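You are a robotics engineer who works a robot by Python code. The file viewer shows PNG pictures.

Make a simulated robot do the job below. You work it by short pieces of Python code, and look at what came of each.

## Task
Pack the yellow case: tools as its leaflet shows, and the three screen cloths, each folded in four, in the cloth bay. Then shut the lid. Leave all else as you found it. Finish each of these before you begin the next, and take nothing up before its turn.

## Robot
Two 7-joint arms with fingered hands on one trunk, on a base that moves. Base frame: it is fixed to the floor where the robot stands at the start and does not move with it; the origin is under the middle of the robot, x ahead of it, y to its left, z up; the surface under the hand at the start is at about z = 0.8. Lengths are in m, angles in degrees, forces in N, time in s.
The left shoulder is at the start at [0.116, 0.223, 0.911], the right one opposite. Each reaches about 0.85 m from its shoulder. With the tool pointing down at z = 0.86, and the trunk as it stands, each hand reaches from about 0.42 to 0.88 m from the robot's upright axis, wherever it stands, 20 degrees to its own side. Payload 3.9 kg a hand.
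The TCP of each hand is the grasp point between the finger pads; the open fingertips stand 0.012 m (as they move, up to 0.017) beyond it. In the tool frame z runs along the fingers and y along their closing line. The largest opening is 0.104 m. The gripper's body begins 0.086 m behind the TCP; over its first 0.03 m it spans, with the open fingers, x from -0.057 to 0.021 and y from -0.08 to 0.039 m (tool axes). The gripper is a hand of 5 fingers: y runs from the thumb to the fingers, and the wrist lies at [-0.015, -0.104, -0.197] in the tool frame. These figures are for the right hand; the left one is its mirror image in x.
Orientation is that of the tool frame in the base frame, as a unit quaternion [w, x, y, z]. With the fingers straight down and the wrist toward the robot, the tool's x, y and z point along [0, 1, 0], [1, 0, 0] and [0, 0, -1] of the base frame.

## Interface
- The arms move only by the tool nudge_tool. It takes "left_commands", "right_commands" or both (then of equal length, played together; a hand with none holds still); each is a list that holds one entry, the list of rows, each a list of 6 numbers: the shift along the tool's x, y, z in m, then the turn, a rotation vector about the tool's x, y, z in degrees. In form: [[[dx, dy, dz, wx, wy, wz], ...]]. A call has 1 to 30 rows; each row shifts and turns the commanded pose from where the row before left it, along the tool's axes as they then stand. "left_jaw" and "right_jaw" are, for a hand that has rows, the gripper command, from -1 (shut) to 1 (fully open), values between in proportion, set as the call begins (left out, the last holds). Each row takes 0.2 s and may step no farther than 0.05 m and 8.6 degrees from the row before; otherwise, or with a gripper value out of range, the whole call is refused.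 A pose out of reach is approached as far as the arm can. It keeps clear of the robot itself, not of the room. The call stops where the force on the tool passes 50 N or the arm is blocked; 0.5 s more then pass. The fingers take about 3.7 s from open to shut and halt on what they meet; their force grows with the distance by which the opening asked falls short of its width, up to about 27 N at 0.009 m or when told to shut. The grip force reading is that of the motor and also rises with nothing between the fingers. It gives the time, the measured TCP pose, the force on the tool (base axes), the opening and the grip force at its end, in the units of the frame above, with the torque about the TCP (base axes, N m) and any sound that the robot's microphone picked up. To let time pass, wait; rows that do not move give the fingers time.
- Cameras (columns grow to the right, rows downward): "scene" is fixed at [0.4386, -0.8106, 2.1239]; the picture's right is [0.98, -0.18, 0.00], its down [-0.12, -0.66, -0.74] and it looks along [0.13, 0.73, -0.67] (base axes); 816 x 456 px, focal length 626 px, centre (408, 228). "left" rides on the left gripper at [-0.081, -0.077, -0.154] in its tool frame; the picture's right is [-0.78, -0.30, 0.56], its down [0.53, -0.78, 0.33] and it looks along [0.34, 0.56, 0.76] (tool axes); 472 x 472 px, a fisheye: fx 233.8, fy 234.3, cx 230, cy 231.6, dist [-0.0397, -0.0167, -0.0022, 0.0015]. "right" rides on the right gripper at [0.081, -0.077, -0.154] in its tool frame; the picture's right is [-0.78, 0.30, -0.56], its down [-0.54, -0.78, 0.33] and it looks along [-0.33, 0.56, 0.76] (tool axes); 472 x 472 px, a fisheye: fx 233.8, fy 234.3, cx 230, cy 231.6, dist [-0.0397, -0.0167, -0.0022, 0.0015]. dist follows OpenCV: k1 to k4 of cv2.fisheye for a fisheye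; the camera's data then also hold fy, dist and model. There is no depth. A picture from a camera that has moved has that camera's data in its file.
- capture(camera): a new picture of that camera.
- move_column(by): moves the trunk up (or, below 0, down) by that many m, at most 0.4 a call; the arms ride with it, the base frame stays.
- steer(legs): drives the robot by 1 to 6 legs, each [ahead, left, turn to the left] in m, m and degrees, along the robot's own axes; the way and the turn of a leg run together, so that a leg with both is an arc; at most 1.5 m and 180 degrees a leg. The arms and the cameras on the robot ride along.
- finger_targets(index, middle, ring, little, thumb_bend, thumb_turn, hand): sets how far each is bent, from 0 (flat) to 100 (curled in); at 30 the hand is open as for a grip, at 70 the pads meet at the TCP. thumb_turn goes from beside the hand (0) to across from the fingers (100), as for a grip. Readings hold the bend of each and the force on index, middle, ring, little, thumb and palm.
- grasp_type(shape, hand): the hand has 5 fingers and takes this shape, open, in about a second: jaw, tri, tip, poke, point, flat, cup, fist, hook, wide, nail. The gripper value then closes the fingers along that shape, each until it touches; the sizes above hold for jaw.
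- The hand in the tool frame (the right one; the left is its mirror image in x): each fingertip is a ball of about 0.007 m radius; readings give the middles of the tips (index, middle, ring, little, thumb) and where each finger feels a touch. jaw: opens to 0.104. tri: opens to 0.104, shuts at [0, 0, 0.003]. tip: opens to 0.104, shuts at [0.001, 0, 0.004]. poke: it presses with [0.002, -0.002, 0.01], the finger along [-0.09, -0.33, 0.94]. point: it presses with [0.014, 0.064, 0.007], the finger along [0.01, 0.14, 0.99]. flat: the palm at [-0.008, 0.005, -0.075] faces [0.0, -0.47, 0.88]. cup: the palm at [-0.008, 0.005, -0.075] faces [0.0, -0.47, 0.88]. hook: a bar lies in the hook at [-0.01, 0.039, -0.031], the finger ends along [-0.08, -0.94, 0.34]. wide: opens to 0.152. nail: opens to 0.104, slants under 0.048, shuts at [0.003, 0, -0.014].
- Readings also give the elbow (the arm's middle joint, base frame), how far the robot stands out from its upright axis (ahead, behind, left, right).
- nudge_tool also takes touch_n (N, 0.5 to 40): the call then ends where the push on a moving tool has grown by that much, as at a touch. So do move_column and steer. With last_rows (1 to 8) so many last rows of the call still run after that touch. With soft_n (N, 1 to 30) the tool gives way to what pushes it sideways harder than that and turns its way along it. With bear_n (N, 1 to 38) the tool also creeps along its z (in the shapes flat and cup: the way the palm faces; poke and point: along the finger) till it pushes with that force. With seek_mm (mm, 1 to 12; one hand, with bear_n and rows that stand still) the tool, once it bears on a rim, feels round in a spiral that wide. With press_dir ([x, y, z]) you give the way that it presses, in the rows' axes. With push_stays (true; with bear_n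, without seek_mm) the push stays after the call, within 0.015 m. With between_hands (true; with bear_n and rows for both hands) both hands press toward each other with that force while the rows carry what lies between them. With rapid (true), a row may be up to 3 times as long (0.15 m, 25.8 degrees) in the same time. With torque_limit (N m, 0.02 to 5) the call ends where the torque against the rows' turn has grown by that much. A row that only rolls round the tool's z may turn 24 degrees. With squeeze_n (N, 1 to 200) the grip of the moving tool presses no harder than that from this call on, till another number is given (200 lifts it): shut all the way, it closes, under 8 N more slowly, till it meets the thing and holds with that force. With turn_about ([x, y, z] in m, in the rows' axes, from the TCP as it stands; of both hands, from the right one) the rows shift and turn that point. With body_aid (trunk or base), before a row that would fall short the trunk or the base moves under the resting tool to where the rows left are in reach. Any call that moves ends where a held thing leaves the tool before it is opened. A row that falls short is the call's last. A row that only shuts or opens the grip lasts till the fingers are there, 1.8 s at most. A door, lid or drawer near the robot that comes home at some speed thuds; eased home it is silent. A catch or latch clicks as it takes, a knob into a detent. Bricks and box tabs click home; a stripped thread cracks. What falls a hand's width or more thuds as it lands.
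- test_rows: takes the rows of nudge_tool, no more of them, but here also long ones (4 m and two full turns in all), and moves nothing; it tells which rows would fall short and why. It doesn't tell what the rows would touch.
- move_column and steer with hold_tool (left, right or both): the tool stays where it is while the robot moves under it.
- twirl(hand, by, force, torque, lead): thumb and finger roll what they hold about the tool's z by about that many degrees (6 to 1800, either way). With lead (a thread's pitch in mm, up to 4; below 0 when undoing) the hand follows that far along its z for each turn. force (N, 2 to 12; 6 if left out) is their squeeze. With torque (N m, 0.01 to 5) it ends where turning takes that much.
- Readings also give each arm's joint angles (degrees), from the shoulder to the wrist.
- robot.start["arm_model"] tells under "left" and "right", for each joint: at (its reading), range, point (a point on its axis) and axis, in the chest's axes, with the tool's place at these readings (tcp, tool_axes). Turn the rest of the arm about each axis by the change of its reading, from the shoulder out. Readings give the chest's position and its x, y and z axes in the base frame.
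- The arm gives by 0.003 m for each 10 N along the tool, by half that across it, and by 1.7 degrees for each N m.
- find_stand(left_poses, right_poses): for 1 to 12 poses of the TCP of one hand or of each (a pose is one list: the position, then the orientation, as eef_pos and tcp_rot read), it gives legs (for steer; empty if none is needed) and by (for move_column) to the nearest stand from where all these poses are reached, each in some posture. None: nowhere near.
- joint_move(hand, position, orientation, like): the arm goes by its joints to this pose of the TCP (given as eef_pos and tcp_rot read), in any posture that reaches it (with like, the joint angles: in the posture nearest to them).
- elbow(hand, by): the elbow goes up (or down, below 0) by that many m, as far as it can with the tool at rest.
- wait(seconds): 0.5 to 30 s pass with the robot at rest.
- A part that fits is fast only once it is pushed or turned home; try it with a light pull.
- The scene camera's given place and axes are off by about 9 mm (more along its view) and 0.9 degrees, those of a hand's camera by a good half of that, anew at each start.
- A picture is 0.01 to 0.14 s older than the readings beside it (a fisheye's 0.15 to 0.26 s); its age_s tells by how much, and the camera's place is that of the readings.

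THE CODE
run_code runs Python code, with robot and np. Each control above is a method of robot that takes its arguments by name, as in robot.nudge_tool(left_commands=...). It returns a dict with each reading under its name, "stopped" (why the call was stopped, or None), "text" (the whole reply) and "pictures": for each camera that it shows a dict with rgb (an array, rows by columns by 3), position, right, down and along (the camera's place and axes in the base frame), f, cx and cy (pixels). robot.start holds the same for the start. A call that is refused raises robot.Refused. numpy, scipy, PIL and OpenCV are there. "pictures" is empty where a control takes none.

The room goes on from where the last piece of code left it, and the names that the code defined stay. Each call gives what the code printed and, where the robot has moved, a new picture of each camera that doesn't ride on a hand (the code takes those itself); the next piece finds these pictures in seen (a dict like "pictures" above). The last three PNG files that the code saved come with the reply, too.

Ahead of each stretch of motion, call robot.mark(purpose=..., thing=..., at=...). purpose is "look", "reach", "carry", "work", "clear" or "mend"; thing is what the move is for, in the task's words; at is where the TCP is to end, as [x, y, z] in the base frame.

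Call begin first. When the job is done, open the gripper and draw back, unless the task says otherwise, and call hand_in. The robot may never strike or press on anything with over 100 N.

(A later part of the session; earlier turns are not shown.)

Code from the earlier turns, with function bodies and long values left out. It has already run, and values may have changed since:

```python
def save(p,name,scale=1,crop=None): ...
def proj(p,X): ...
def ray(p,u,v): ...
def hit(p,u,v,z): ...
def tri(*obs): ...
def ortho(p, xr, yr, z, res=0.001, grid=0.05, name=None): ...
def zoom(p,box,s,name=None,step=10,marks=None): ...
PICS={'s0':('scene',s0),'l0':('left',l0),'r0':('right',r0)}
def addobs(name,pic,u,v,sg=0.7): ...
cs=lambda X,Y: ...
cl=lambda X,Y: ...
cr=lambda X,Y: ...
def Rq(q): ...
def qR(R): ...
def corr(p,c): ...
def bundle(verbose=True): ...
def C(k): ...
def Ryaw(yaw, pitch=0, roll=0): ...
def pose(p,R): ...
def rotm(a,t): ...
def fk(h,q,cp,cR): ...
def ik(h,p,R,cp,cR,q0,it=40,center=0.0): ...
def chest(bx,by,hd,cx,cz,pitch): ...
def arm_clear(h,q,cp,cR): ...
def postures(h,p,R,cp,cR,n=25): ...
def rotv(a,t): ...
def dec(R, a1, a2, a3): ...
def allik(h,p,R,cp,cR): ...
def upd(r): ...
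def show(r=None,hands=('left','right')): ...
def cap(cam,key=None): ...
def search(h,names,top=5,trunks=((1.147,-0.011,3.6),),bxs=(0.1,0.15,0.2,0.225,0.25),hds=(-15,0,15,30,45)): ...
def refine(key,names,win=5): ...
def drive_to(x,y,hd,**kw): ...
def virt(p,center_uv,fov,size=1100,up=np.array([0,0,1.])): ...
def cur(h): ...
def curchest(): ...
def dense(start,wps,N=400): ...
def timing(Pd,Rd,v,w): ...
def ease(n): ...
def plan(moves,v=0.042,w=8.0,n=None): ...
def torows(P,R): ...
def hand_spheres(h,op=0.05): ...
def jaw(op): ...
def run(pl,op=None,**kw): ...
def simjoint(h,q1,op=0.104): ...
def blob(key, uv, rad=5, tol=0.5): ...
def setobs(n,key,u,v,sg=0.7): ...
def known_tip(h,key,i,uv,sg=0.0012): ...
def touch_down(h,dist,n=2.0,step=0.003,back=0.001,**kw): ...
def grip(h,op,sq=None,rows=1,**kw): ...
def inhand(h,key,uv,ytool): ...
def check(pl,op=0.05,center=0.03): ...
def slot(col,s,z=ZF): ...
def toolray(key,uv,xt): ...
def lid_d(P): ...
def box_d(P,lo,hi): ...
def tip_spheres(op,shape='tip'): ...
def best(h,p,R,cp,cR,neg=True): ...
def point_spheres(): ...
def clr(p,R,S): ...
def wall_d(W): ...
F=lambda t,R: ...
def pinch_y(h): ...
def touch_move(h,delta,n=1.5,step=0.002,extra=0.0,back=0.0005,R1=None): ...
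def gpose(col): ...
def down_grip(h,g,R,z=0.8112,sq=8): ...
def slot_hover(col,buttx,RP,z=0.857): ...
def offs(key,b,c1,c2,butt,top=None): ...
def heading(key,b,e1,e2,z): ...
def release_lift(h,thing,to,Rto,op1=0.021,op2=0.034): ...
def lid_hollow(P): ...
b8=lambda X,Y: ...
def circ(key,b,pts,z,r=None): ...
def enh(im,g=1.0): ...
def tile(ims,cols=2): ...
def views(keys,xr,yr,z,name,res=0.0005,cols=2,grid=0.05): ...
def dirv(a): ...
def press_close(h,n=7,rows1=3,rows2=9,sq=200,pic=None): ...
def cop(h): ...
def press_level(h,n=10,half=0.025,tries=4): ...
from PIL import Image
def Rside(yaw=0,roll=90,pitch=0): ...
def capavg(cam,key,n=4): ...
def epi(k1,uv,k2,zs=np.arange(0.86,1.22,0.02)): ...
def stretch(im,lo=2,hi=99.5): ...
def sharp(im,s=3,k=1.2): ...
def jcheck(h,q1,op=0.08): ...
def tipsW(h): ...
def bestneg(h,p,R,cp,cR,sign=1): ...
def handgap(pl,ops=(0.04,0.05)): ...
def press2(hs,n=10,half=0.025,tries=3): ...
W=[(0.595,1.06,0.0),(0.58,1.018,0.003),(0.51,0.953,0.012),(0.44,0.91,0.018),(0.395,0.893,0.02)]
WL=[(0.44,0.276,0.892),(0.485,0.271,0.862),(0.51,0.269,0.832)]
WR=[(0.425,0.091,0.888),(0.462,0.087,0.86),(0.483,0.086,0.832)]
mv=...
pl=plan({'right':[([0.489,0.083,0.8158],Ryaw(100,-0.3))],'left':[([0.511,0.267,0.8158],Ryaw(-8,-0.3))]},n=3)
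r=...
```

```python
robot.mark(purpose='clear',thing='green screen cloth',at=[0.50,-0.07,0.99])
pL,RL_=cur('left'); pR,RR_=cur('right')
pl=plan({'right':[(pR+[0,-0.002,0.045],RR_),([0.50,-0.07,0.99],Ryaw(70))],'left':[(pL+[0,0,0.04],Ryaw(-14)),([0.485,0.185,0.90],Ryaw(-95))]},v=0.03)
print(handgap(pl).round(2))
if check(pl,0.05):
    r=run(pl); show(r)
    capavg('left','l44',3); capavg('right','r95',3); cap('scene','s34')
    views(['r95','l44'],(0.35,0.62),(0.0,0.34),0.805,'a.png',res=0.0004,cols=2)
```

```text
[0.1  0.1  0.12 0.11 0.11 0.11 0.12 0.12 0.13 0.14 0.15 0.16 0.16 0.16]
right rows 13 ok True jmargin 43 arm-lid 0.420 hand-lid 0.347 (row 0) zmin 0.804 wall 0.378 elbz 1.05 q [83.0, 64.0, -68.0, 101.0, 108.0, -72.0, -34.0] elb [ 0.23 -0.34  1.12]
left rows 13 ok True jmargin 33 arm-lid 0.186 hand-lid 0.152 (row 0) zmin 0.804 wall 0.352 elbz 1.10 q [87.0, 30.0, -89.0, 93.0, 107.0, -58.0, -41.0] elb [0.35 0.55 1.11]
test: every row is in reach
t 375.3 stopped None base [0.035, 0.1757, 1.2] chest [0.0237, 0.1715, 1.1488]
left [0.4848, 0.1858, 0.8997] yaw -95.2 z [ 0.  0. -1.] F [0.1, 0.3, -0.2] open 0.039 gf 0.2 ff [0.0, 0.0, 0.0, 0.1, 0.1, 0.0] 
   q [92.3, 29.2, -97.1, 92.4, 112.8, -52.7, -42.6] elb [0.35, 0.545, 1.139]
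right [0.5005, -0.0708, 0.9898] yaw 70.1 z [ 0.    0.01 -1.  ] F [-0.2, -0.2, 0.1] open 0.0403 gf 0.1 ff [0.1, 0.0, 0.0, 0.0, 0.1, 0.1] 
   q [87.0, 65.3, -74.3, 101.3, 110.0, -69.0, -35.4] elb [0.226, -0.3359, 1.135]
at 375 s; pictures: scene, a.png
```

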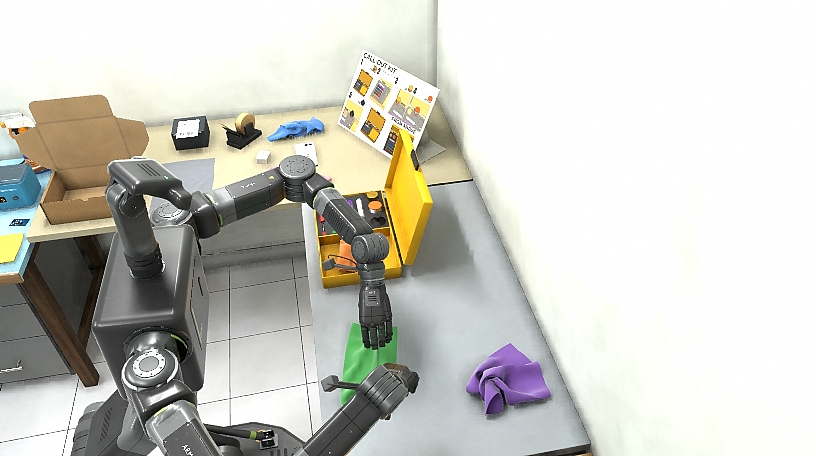

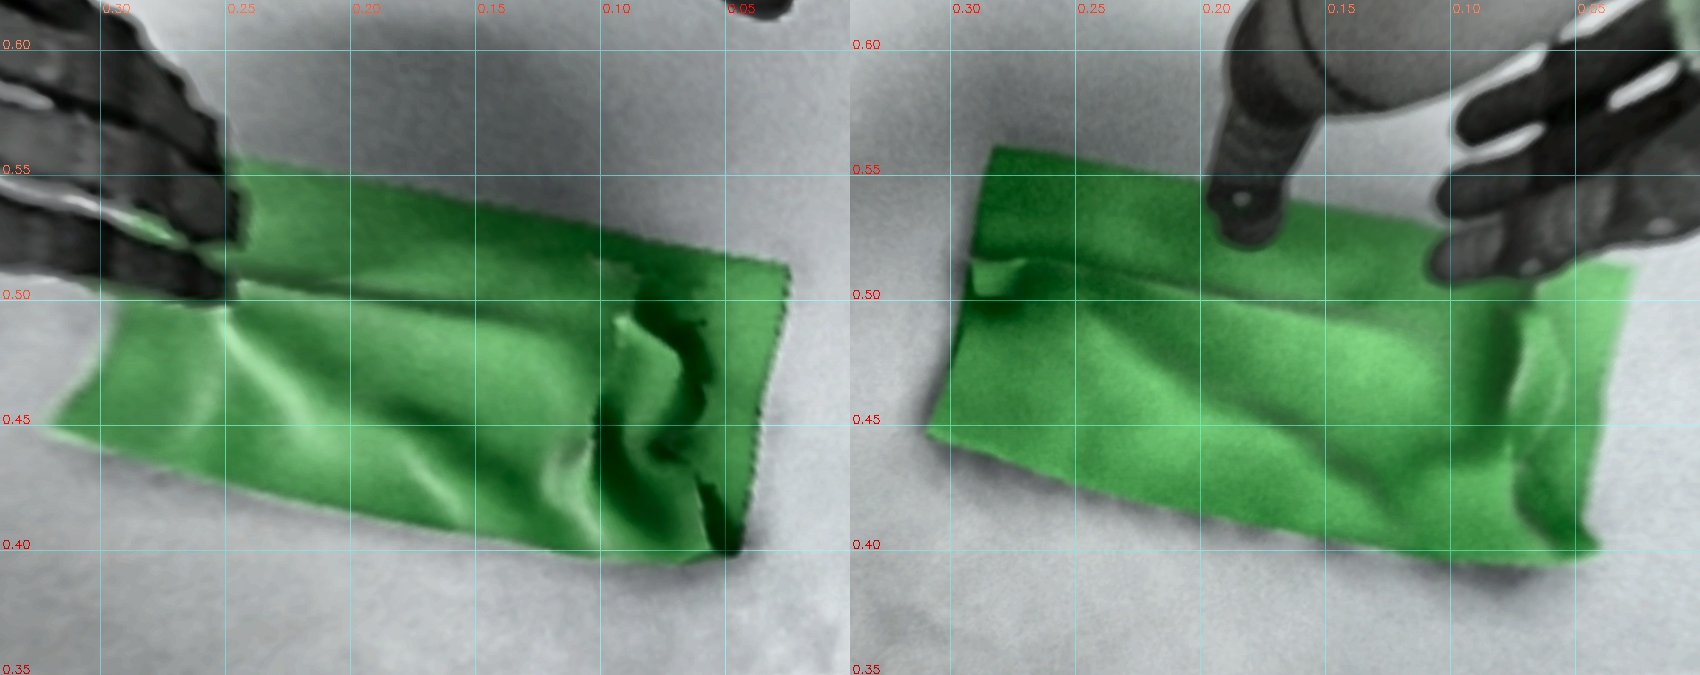

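```python
robot.mark(purpose='reach',thing='green screen cloth',at=[0.476,0.167,0.813])
r=upd(robot.grasp_type(shape='tri',hand='left')); print(r['left_fingertips'],r['left_opening'])
Rg=Ryaw(-99,-0.3,0); G=np.array([0.476,0.168,0.819])
pl=plan({'left':[(G+[0,0.002,0.03],Rg),(G,Rg)]},n=11)
if check(pl,0.04):
    r=run(pl,op={'left':0.04}); print(r['left_fingertips'],r['left_opening'])
    r=press_level('left',10,0.03,tries=2); show(r,('left',)); print(r['left_fingertips'],r.get('left_touch'))
    cap('left','l45'); cap('right','r96')
    Image.fromarray(tile([zoom(PICS['l45'][1],(130,170,350,390),4),zoom(PICS['r96'][1],(90,90,250,290),4.4)],2)).save('a.png')
```

```text
[[-0.0089, 0.0577, 0.0028], [0.0091, 0.0584, 0.0034], [0.0252, -0.0065, -0.0531], [0.0361, -0.0093, -0.0576], [-0.0001, -0.0595, 0.0019]] 0.1017
left rows 11 ok True jmargin 49 arm-lid 0.181 hand-lid 0.194 (row 0) zmin 0.807 wall 0.393 elbz 1.06 q [77.0, 26.0, -89.0, 88.0, 102.0, -55.0, -48.0] elb [0.34 0.53 1.06]
test: every row is in reach
[[-0.0091, 0.0268, 0.0037], [0.0095, 0.0267, 0.0042], [0.0251, -0.0066, -0.0565], [0.0365, -0.0087, -0.0622], [0.0005, -0.0278, 0.0029]] 0.04
cop y -0.009 x -0.005 F 12.3 [0.4766 0.1669 0.8126]
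t 380.1 stopped None base [0.035, 0.1757, 1.2] chest [0.0227, 0.1716, 1.1483]
left [0.4766, 0.1669, 0.8126] yaw -98.9 z [ 0. -0. -1.] F [-0.1, 2.5, 12.3] open 0.0416 gf 0.0 ff [0.0, 0.0, 0.0, 0.0, 0.1, 0.0] 
   q [82.8, 24.6, -99.2, 86.6, 109.4, -48.0, -50.2] elb [0.355, 0.521, 1.087]
[[-0.0091, 0.0268, 0.0037], [0.0084, 0.0264, 0.0033], [0.0251, -0.0066, -0.0565], [0.0365, -0.0087, -0.0622], [-0.0007, -0.0292, 0.0031]] None
at 380 s; pictures: scene, a.png
```

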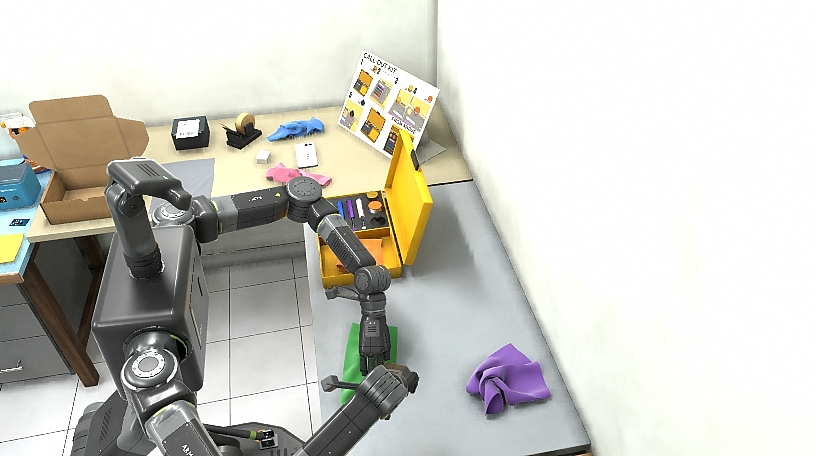

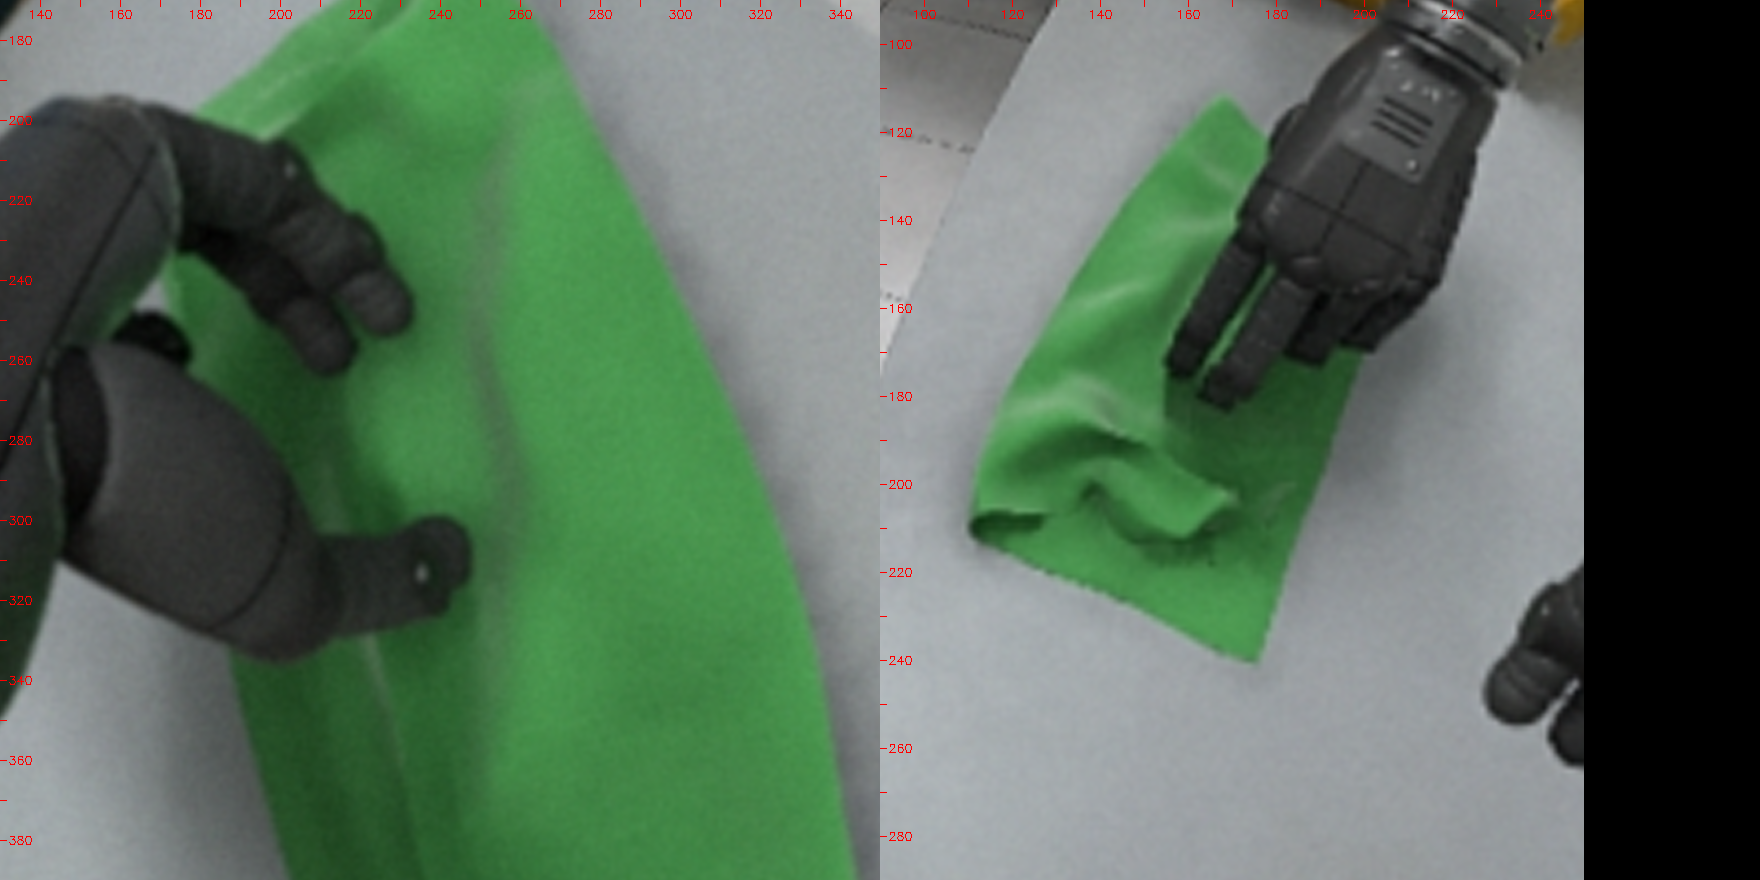

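```python
r=upd(robot.nudge_tool(left_commands=[[[0]*6]*9],left_jaw=-1.0,bear_n=10)); show(r,('left',)); print(r['left_fingertips'])
cap('left','l46'); cap('right','r97')
p,R=cur('left')
robot.mark(purpose='work',thing='green screen cloth',at=[0.50,0.37,0.89])
d=np.array([0.15,0.989,0])
P=np.array([p+[0,0,z]+d*s for z,s in ((0,0),(0.006,0),(0.016,0),(0.03,0.001),(0.045,0.003),(0.06,0.006),(0.07,0.008))])
r=run({'left':(P,[R]*len(P))}); show(r,('left',))
cap('left','l47'); cap('right','r98')
Image.fromarray(tile([zoom(PICS['l46'][1],(130,170,350,390),2.1),zoom(PICS['r97'][1],(90,80,250,260),2.6),zoom(PICS['l47'][1],(130,170,350,390),2.1),zoom(PICS['r98'][1],(90,80,250,260),2.6)],4)).save('a.png')
Image.fromarray(tile([zoom(PICS['l47'][1],(150,170,370,390),4),zoom(PICS['r98'][1],(100,90,240,240),5.8)],2)).save('b.png')
```

```text
t 383.8 stopped None base [0.035, 0.1757, 1.2] chest [0.023, 0.1715, 1.1482]
left [0.4773, 0.1668, 0.8132] yaw -98.9 z [ 0.   -0.01 -1.  ] F [0.2, 1.6, 9.7] open 0.0 gf 27.0 ff [0.0, 0.1, 0.0, 0.0, 0.0, 0.0] 
   q [82.7, 24.7, -98.9, 86.5, 109.5, -48.1, -50.6] elb [0.355, 0.521, 1.086]
[[-0.0099, 0.0028, 0.0044], [0.0085, 0.0022, 0.0043], [0.0249, -0.0037, -0.0659], [0.0378, -0.0059, -0.0702], [0.0007, -0.0111, 0.0035]]
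t 385.5 stopped None base [0.035, 0.1757, 1.2] chest [0.024, 0.1715, 1.1477]
left [0.4773, 0.1755, 0.8781] yaw -98.9 z [-0.   -0.01 -1.  ] F [0.0, 0.7, -0.3] open 0.0 gf 26.6 ff [0.0, 0.0, 0.0, 0.0, 0.0, 0.0] 
   q [89.0, 27.5, -96.2, 91.2, 112.3, -53.1, -46.7] elb [0.353, 0.536, 1.12]
at 386 s; pictures: scene, a.png, b.png
```

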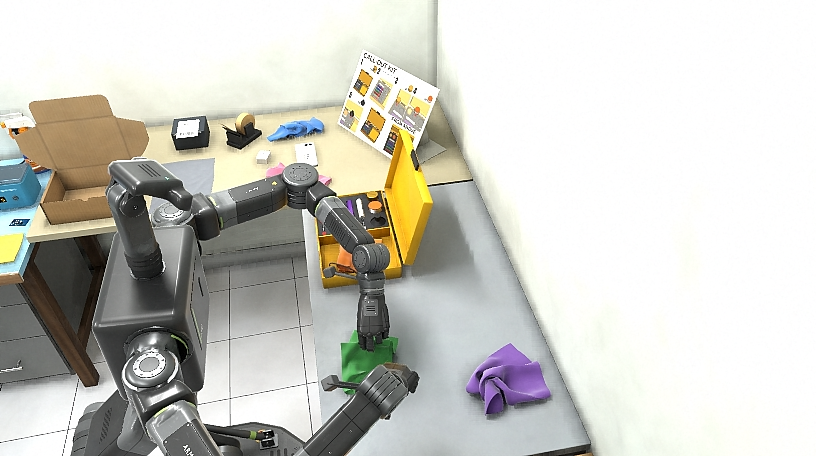

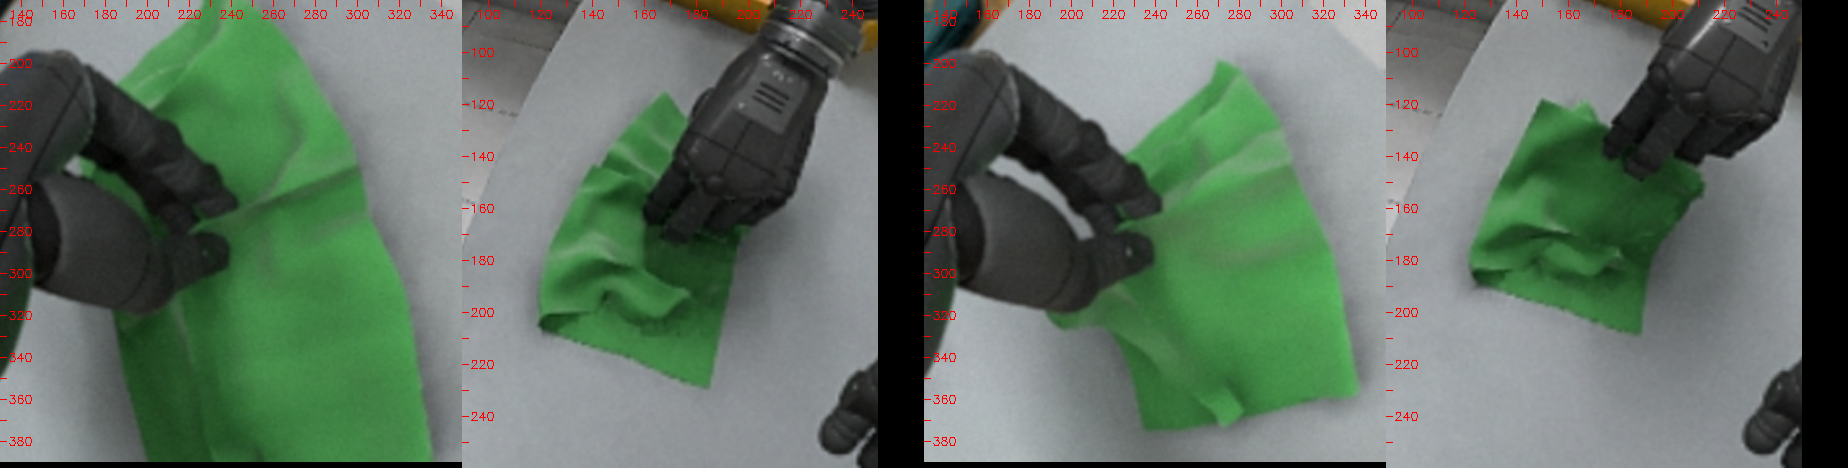

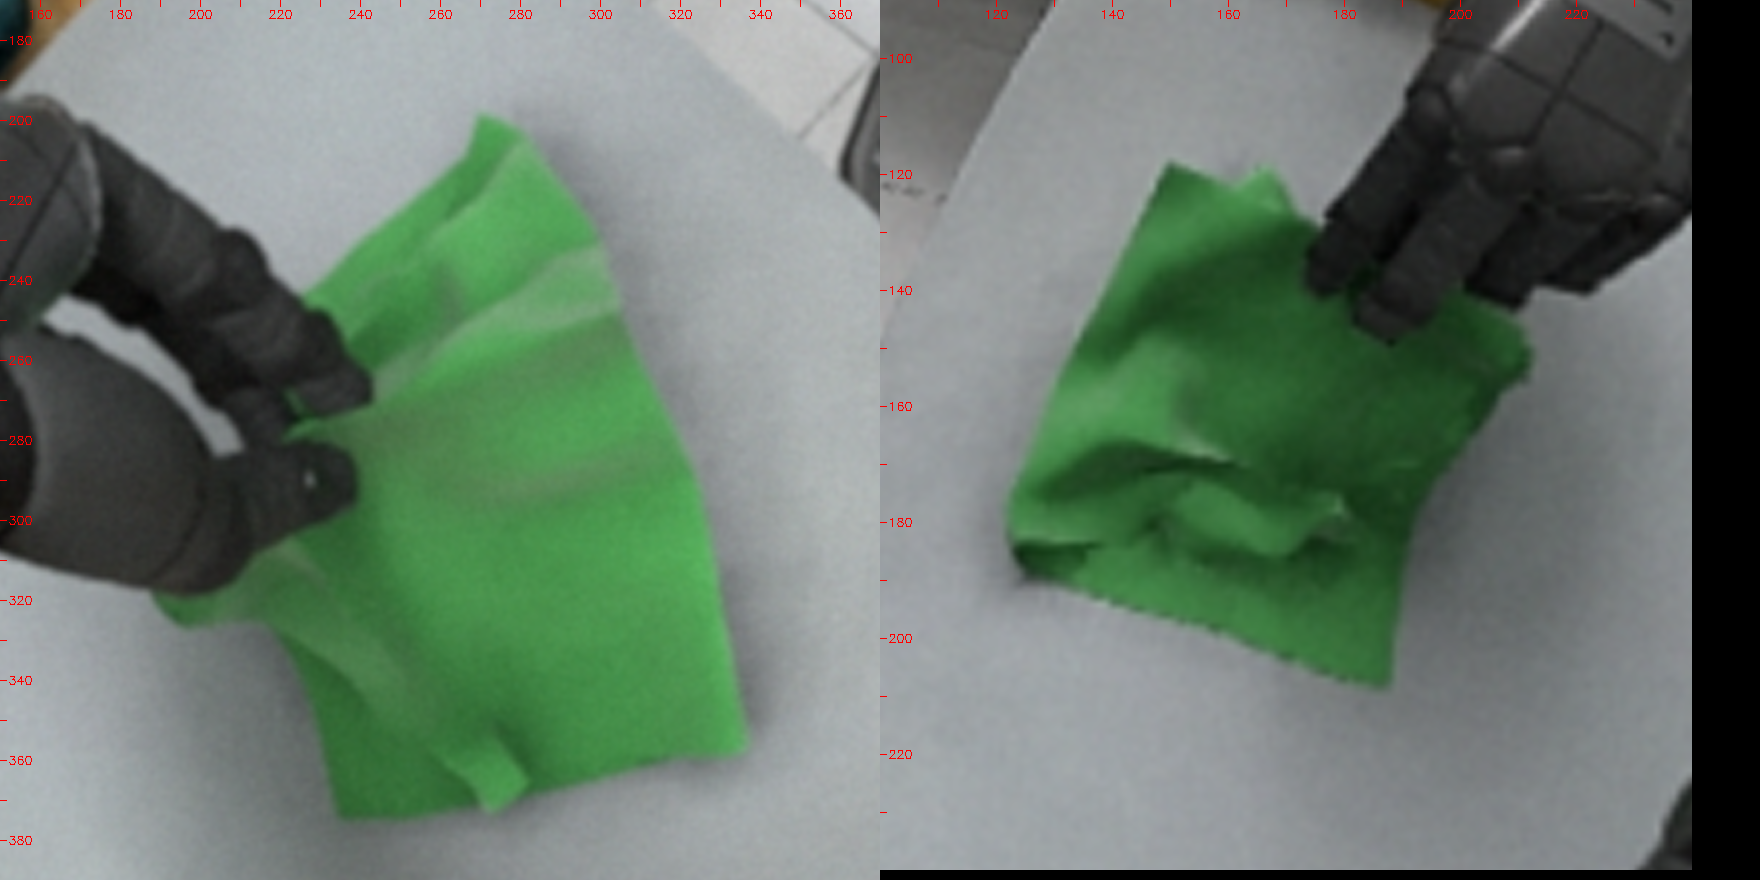

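```python
p,R=cur('left')
pl=plan({'left':[([0.481,0.195,0.92],Ryaw(-97)),([0.484,0.21,0.95],Ryaw(-94))]},v=0.016)
r=run(pl); show(r,('left',))
capavg('left','l48',2); capavg('right','r99',2); cap('scene','s35')
Image.fromarray(tile([zoom(PICS['l48'][1],(160,200,340,380),5),zoom(PICS['r99'][1],(130,70,260,200),6.9)],2)).save('a.png')
```

```text
t 387.3 stopped None base [0.035, 0.1757, 1.2] chest [0.0237, 0.1717, 1.1487]
left [0.4841, 0.2103, 0.9495] yaw -93.8 z [-0.  0. -1.] F [0.2, 0.4, -0.6] open 0.0 gf 27.2 ff [0.0, 0.1, 0.1, 0.1, 0.0, 0.0] 
   q [96.2, 33.6, -93.6, 95.2, 115.2, -57.8, -40.7] elb [0.338, 0.567, 1.159]
at 388 s; pictures: scene, a.png
```

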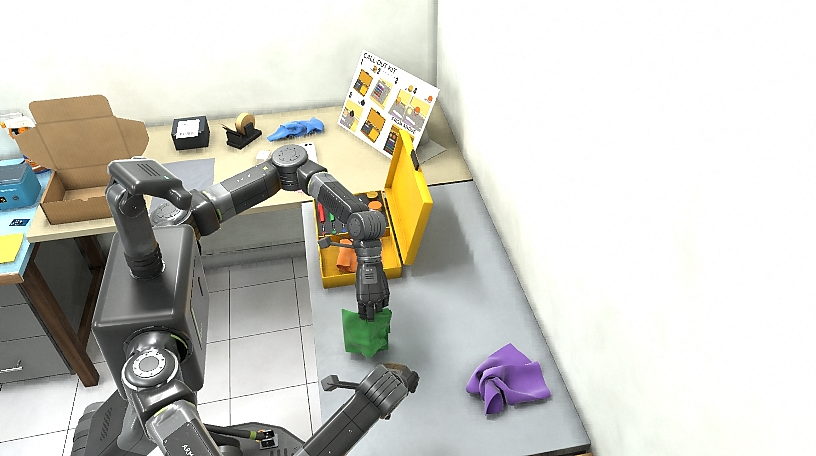

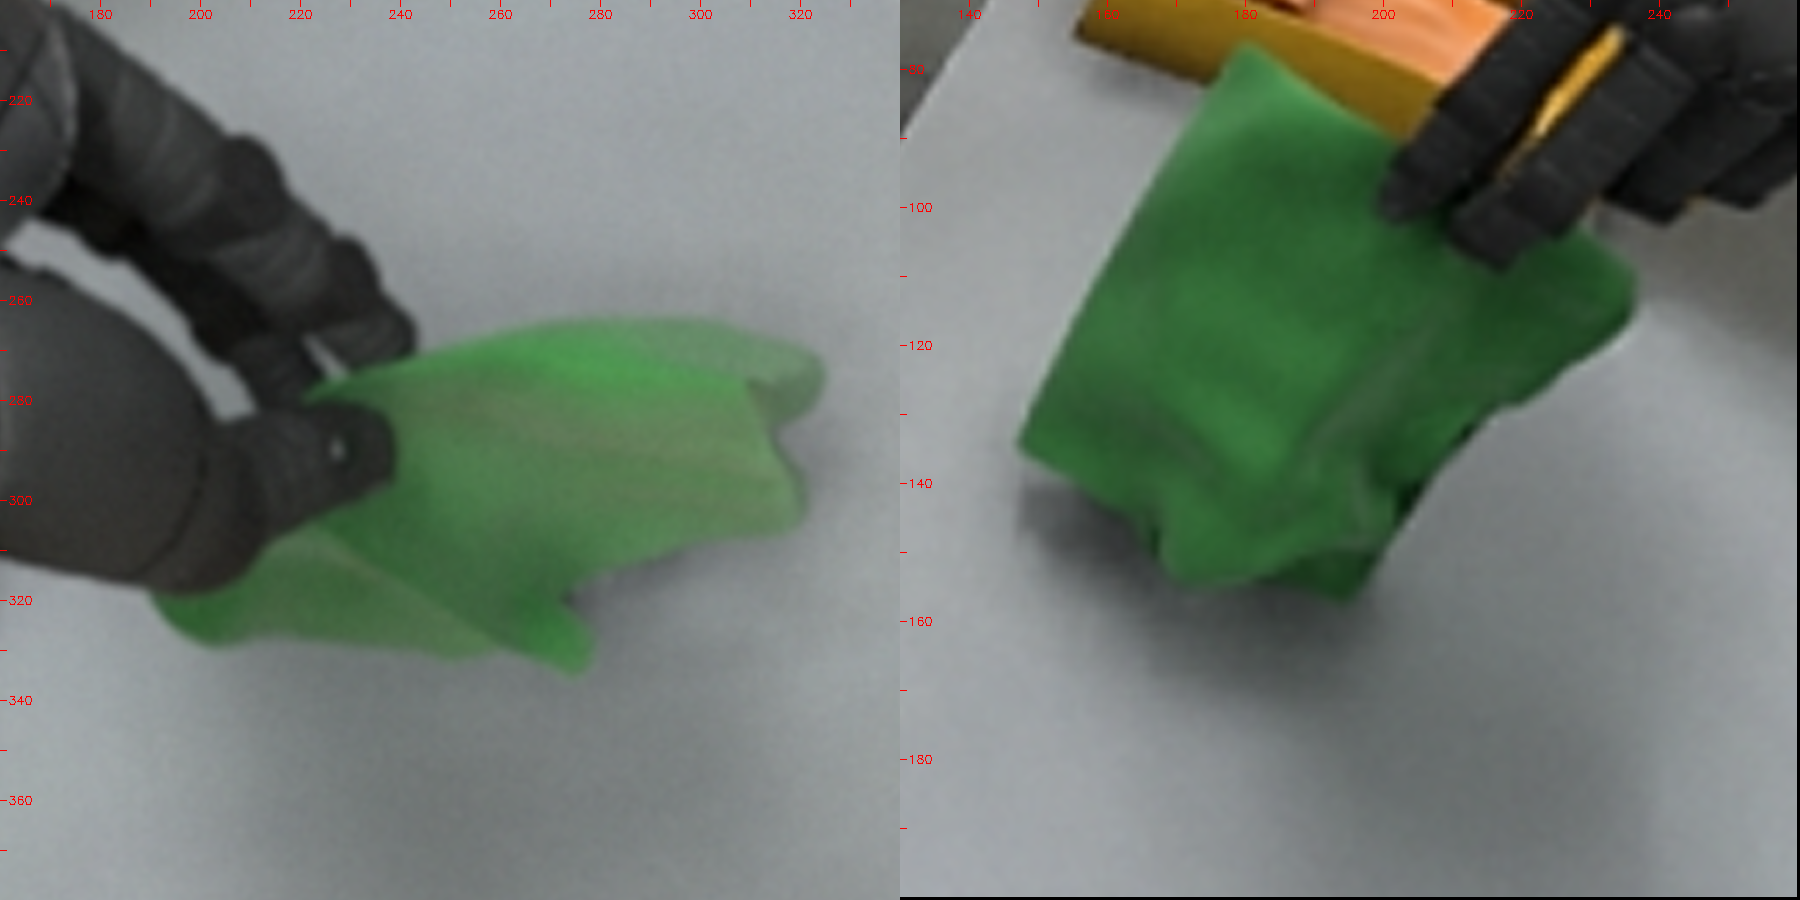

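```python
capavg('right','r99',5); capavg('scene','s35',3)
g=PICS['r99'][1]['rgb'][...,1].astype(np.float32); e=np.clip((g-40)*2.6,0,255).astype(np.uint8)
g2=PICS['s35'][1]['rgb'][...,1].astype(np.float32); e2=np.clip((g2-50)*2.2,0,255).astype(np.uint8)
Image.fromarray(tile([sharp(zoom(np.dstack([e]*3),(140,70,245,165),9),5,0.8),zoom(np.dstack([e2]*3),(335,300,400,365),13)],2)).save('a.png')
```

```text
at 389 s; pictures: a.png
```

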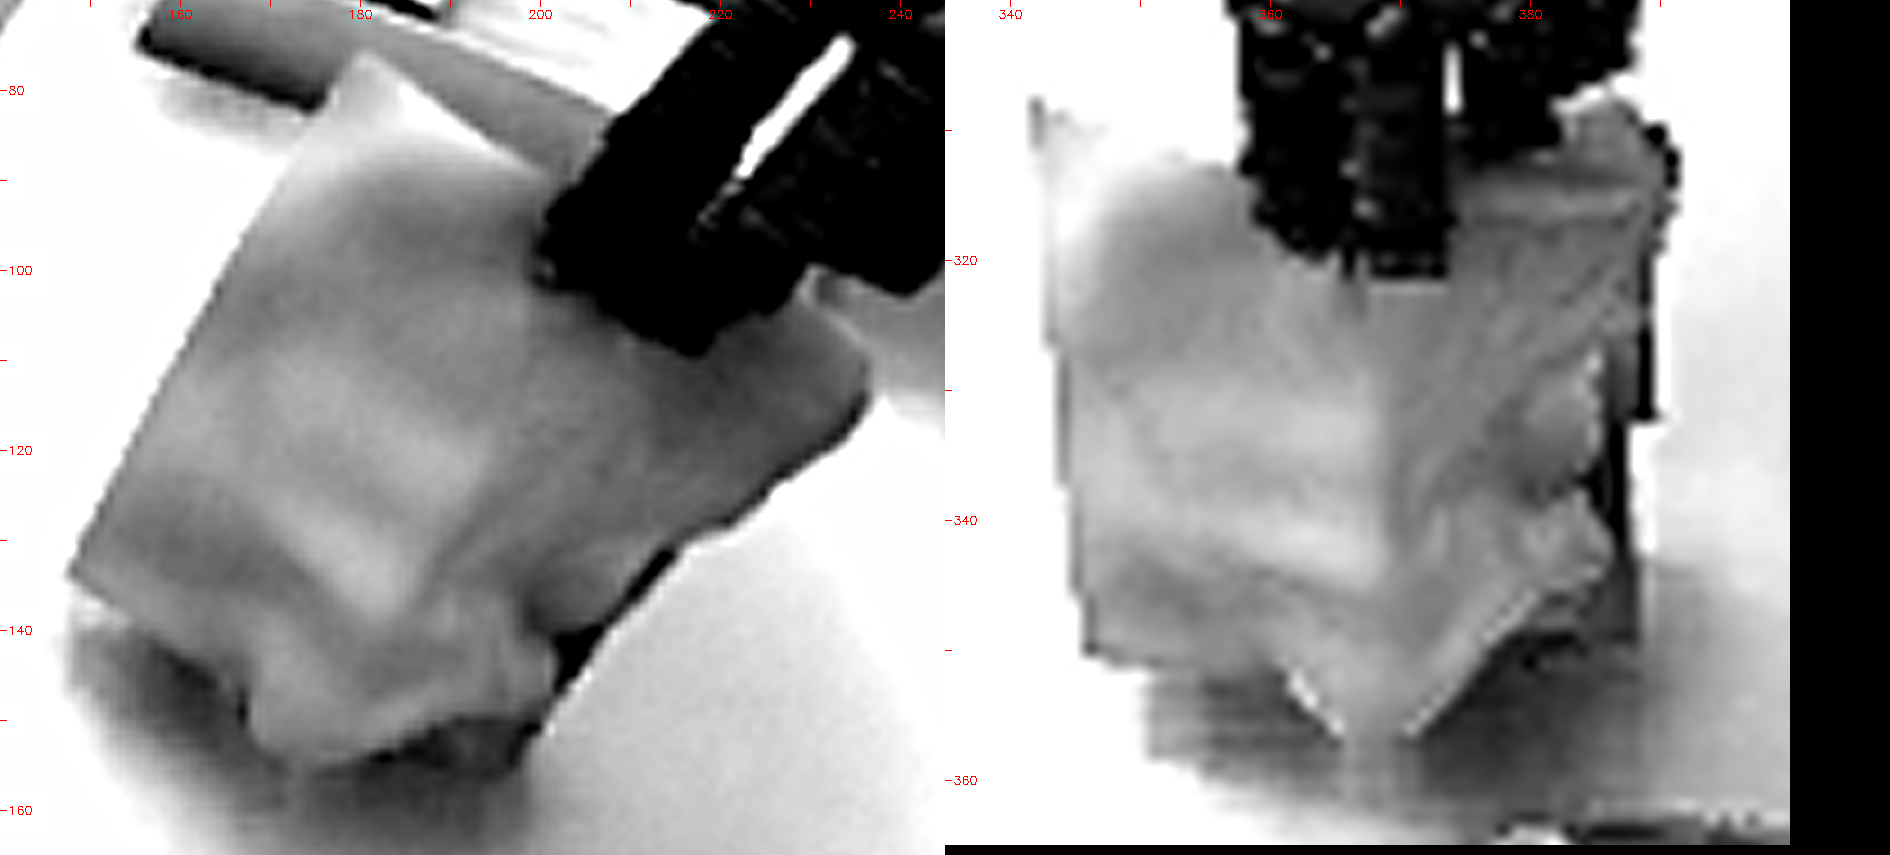

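```python
robot.mark(purpose='carry',thing='green screen cloth',at=[0.522,0.606,0.862])
WL=[([0.49,0.24,0.924],Ryaw(-94,-3)),([0.502,0.30,0.90],Ryaw(-95,-6)),([0.514,0.36,0.882],Ryaw(-94,-8)),([0.52,0.405,0.877],Ryaw(-91,-8))]
pl=plan({'left':WL},v=0.016,w=4)
if check(pl,0.0):
    r=run(pl); show(r,('left',))
    capavg('left','l49',2); capavg('right','r100',3); cap('scene','s36')
    Image.fromarray(tile([zoom(PICS['l49'][1],(160,180,340,360),5),zoom(PICS['s36'][1],(335,255,425,345),10)],2)).save('a.png')
    zoom(PICS['r100'][1],(150,50,250,130),10,'b.png')
```

```text
left rows 15 ok True jmargin 43 arm-lid 0.073 hand-lid 0.070 (row 15) zmin 0.864 wall 0.363 elbz 1.08 q [72.0, 53.0, -73.0, 80.0, 121.0, -72.0, -74.0] elb [0.25 0.65 1.08]
test: every row is in reach
t 392.3 stopped None base [0.035, 0.1757, 1.2] chest [0.0236, 0.1726, 1.1483]
left [0.521, 0.4051, 0.8765] yaw -91.2 z [-0.   -0.15 -0.99] F [0.1, 0.5, -0.2] open 0.0 gf 27.4 ff [0.0, 0.0, 0.0, 0.1, 0.0, 0.0] 
   q [80.3, 53.2, -85.7, 80.4, 127.7, -66.9, -77.5] elb [0.259, 0.651, 1.1]
at 392 s; pictures: scene, a.png, b.png
```

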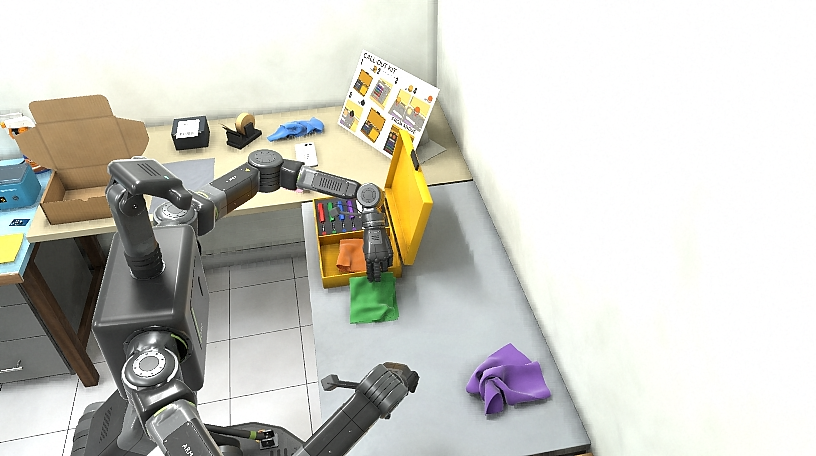

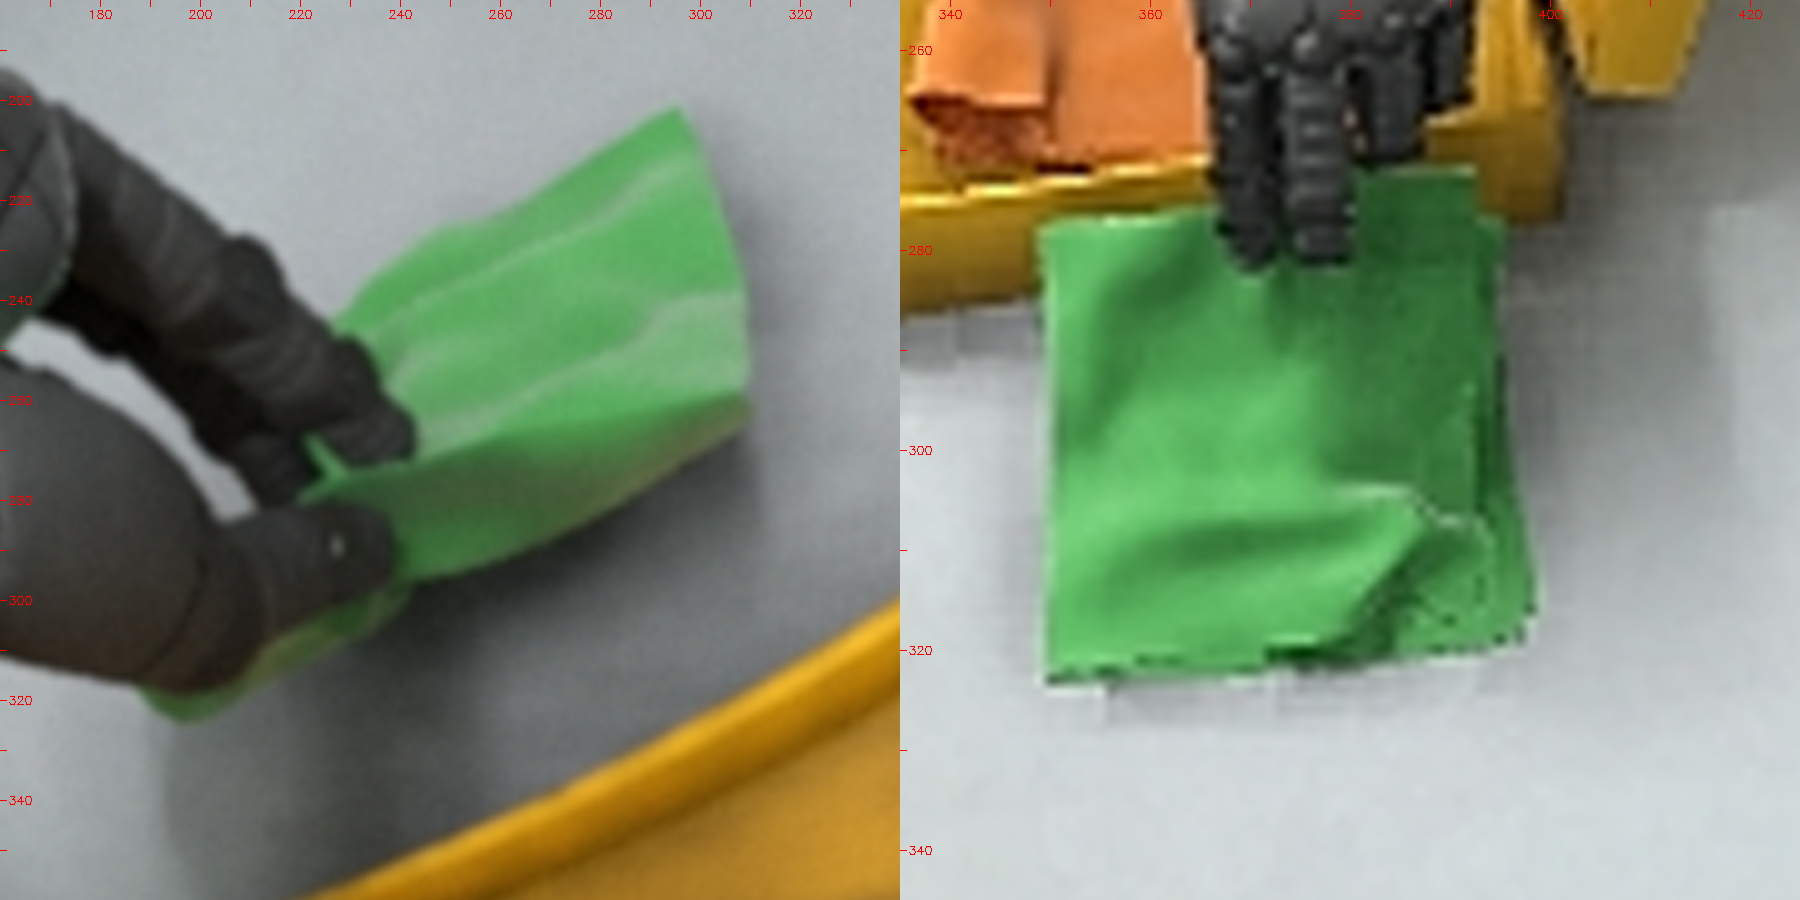

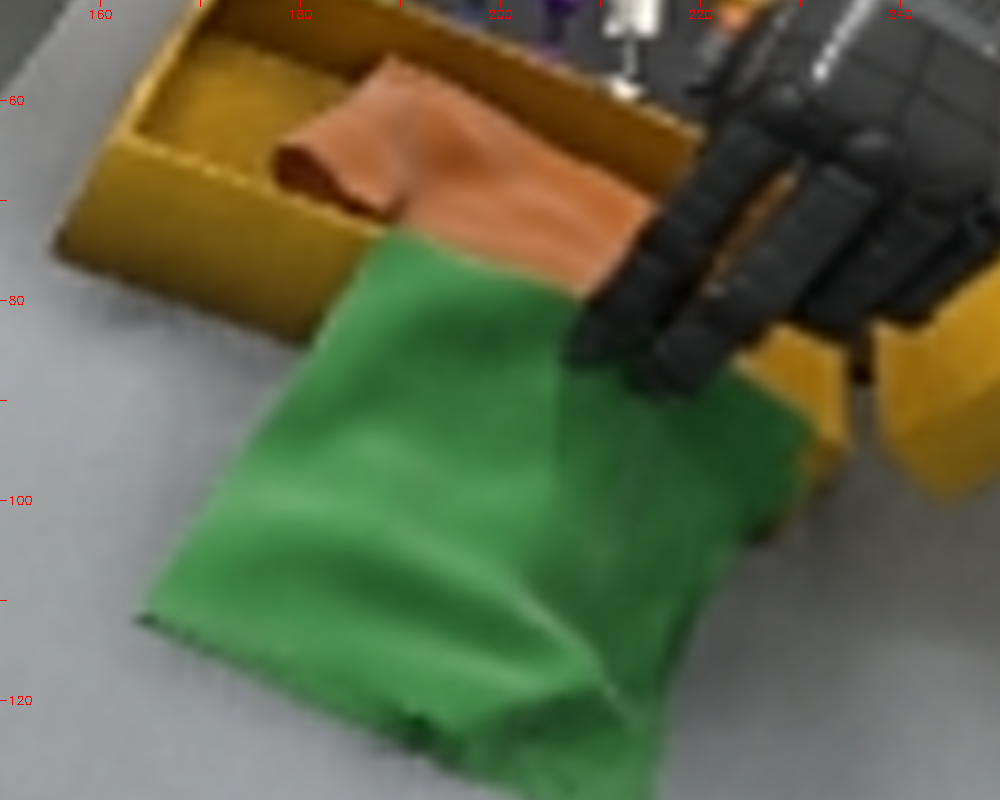

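```python
WL=[([0.521,0.48,0.879],Ryaw(-89,-8)),([0.52,0.55,0.872],Ryaw(-89,-7)),([0.519,0.604,0.861],Ryaw(-89,-5))]
pl=plan({'left':WL},v=0.014,w=4)
if check(pl,0.03):
    r=run(pl); show(r,('left',))
    capavg('left','l50',2); capavg('right','r101',3); cap('scene','s37')
    Image.fromarray(tile([zoom(PICS['l50'][1],(160,170,340,350),5),zoom(PICS['s37'][1],(315,200,415,290),9)],2)).save('a.png')
```

```text
left rows 16 ok True jmargin 24 arm-lid 0.068 hand-lid 0.043 (row 16) zmin 0.847 wall 0.364 elbz 1.08 q [72.0, 57.0, -69.0, 51.0, 121.0, -91.0, -99.0] elb [0.24 0.66 1.08]
test: every row is in reach
t 396.4 stopped None base [0.035, 0.1757, 1.2] chest [0.0239, 0.1732, 1.1469]
left [0.5188, 0.6029, 0.8617] yaw -89.1 z [ 0.   -0.09 -1.  ] F [0.3, 0.3, -0.3] open 0.0 gf 27.3 ff [0.1, 0.0, 0.1, 0.0, 0.0, 0.0] 
   q [79.6, 58.3, -84.5, 52.8, 129.8, -86.7, -101.0] elb [0.236, 0.668, 1.101]
at 396 s; pictures: scene, a.png
```

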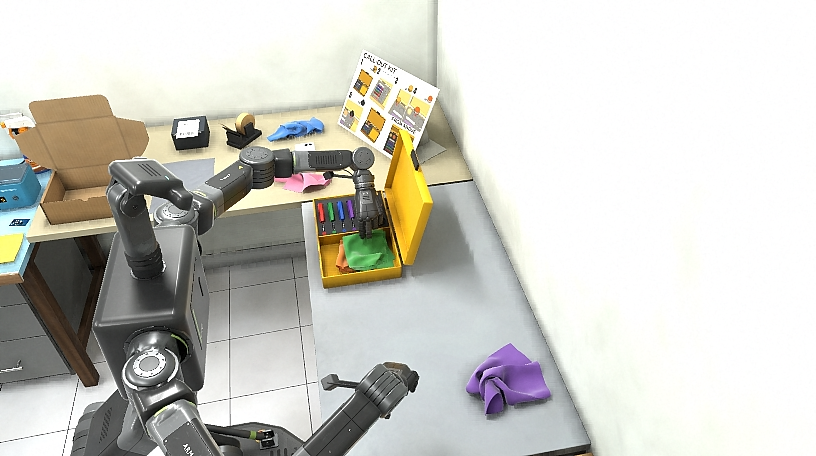

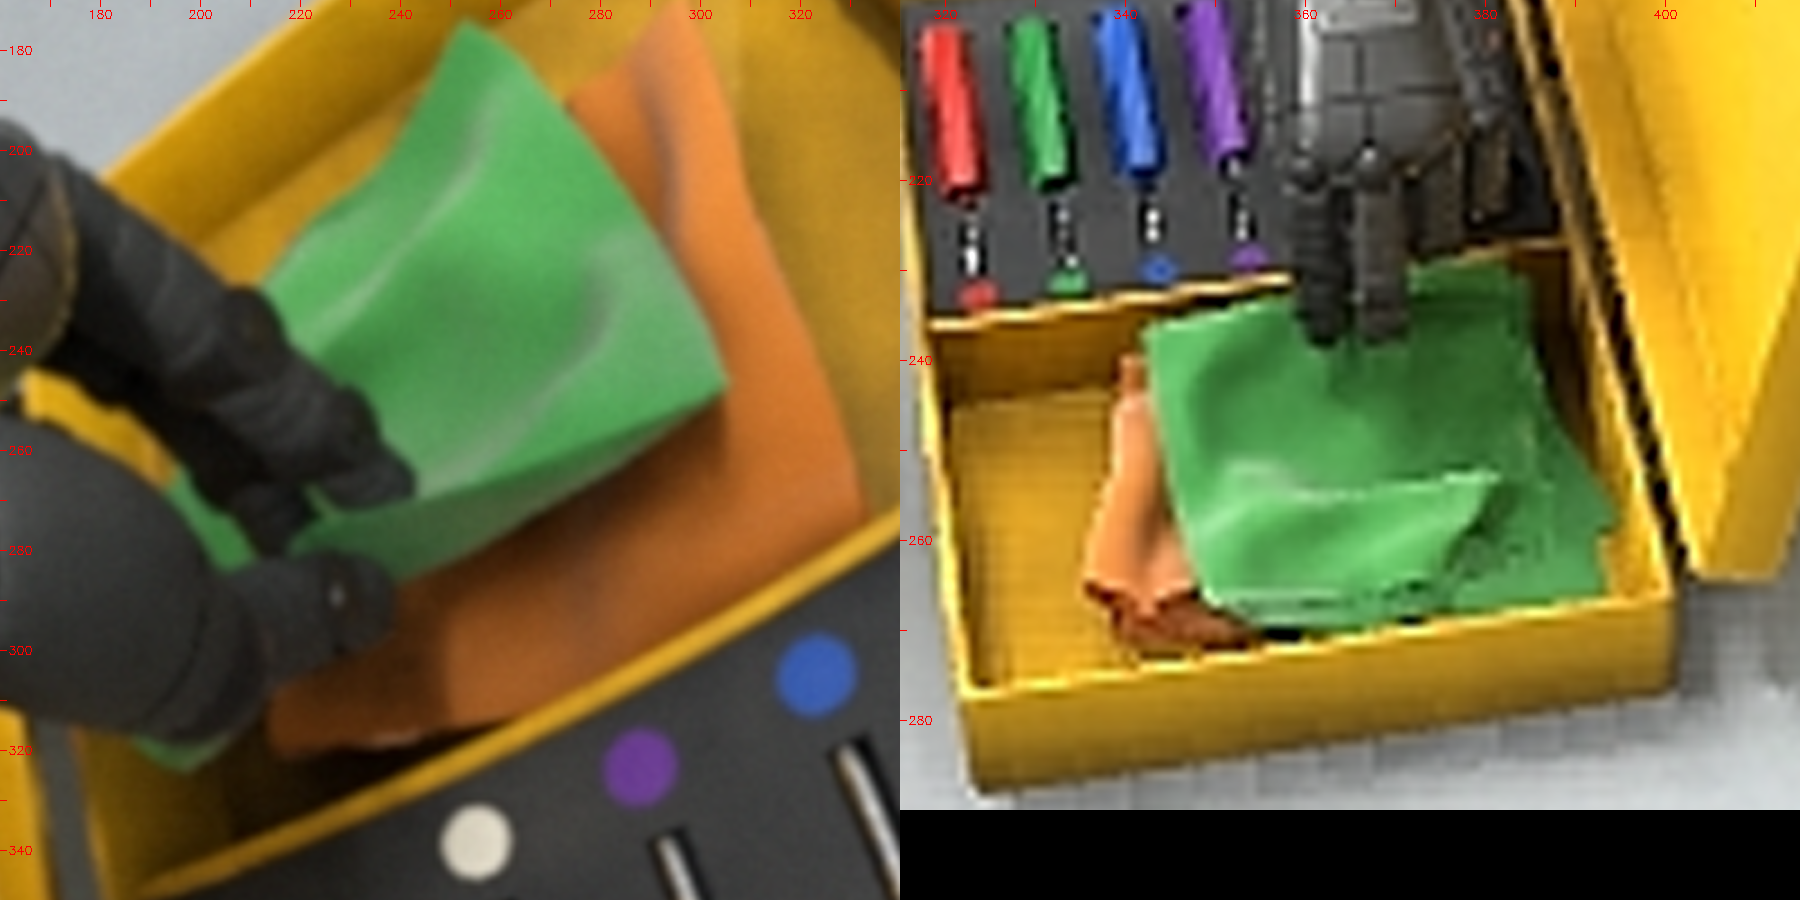

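```python
p,R=cur('left')
r=run(plan({'left':[([0.518,0.607,0.849],Ryaw(-89,-2))]},n=2))
robot.mark(purpose='clear',thing='green screen cloth',at=[0.50,0.50,0.96])
r=upd(robot.nudge_tool(left_commands=[[[0]*6]*4],left_jaw=jaw(0.026))); show(r,('left',))
pl=plan({'left':[([0.517,0.605,0.89],Ryaw(-88)),([0.50,0.52,0.96],Ryaw(-55))]},v=0.03)
if check(pl,0.03):
    r=run(pl); show(r,('left',))
    capavg('left','l51',3); capavg('right','r102',3); capavg('scene','s38',2)
    Image.fromarray(tile([zoom(PICS['l51'][1],(160,220,360,420),4.4),zoom(PICS['s38'][1],(315,200,415,300),8.8)],2)).save('a.png')
    views(['l51','s38'],(0.37,0.62),(0.44,0.67),0.82,'b.png',res=0.0003)
```

```text
t 398.9 stopped None base [0.035, 0.1757, 1.2] chest [0.0237, 0.1732, 1.1476]
left [0.518, 0.6071, 0.8491] yaw -89.1 z [ 0.   -0.03 -1.  ] F [0.0, 0.3, -0.3] open 0.0278 gf 0.1 ff [0.1, 0.0, 0.0, 0.0, 0.0, 0.0] 
   q [80.7, 58.3, -88.3, 53.8, 129.0, -84.0, -101.0] elb [0.237, 0.668, 1.104]
left rows 8 ok True jmargin 28 arm-lid 0.067 hand-lid 0.041 (row 0) zmin 0.836 wall 0.371 elbz 1.10 q [88.0, 74.0, -81.0, 96.0, 111.0, -64.0, -38.0] elb [0.16 0.71 1.14]
test: every row is in reach
t 400.9 stopped None base [0.035, 0.1757, 1.2] chest [0.0223, 0.1729, 1.151]
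left [0.5005, 0.5195, 0.9605] yaw -54.8 z [-0.  0. -1.] F [0.1, 0.7, -0.1] open 0.0278 gf 0.1 ff [0.1, 0.0, 0.0, 0.1, 0.0, 0.0] 
   q [92.0, 73.2, -86.6, 96.2, 111.6, -61.9, -38.2] elb [0.164, 0.707, 1.148]
at 401 s; pictures: scene, a.png, b.png
```

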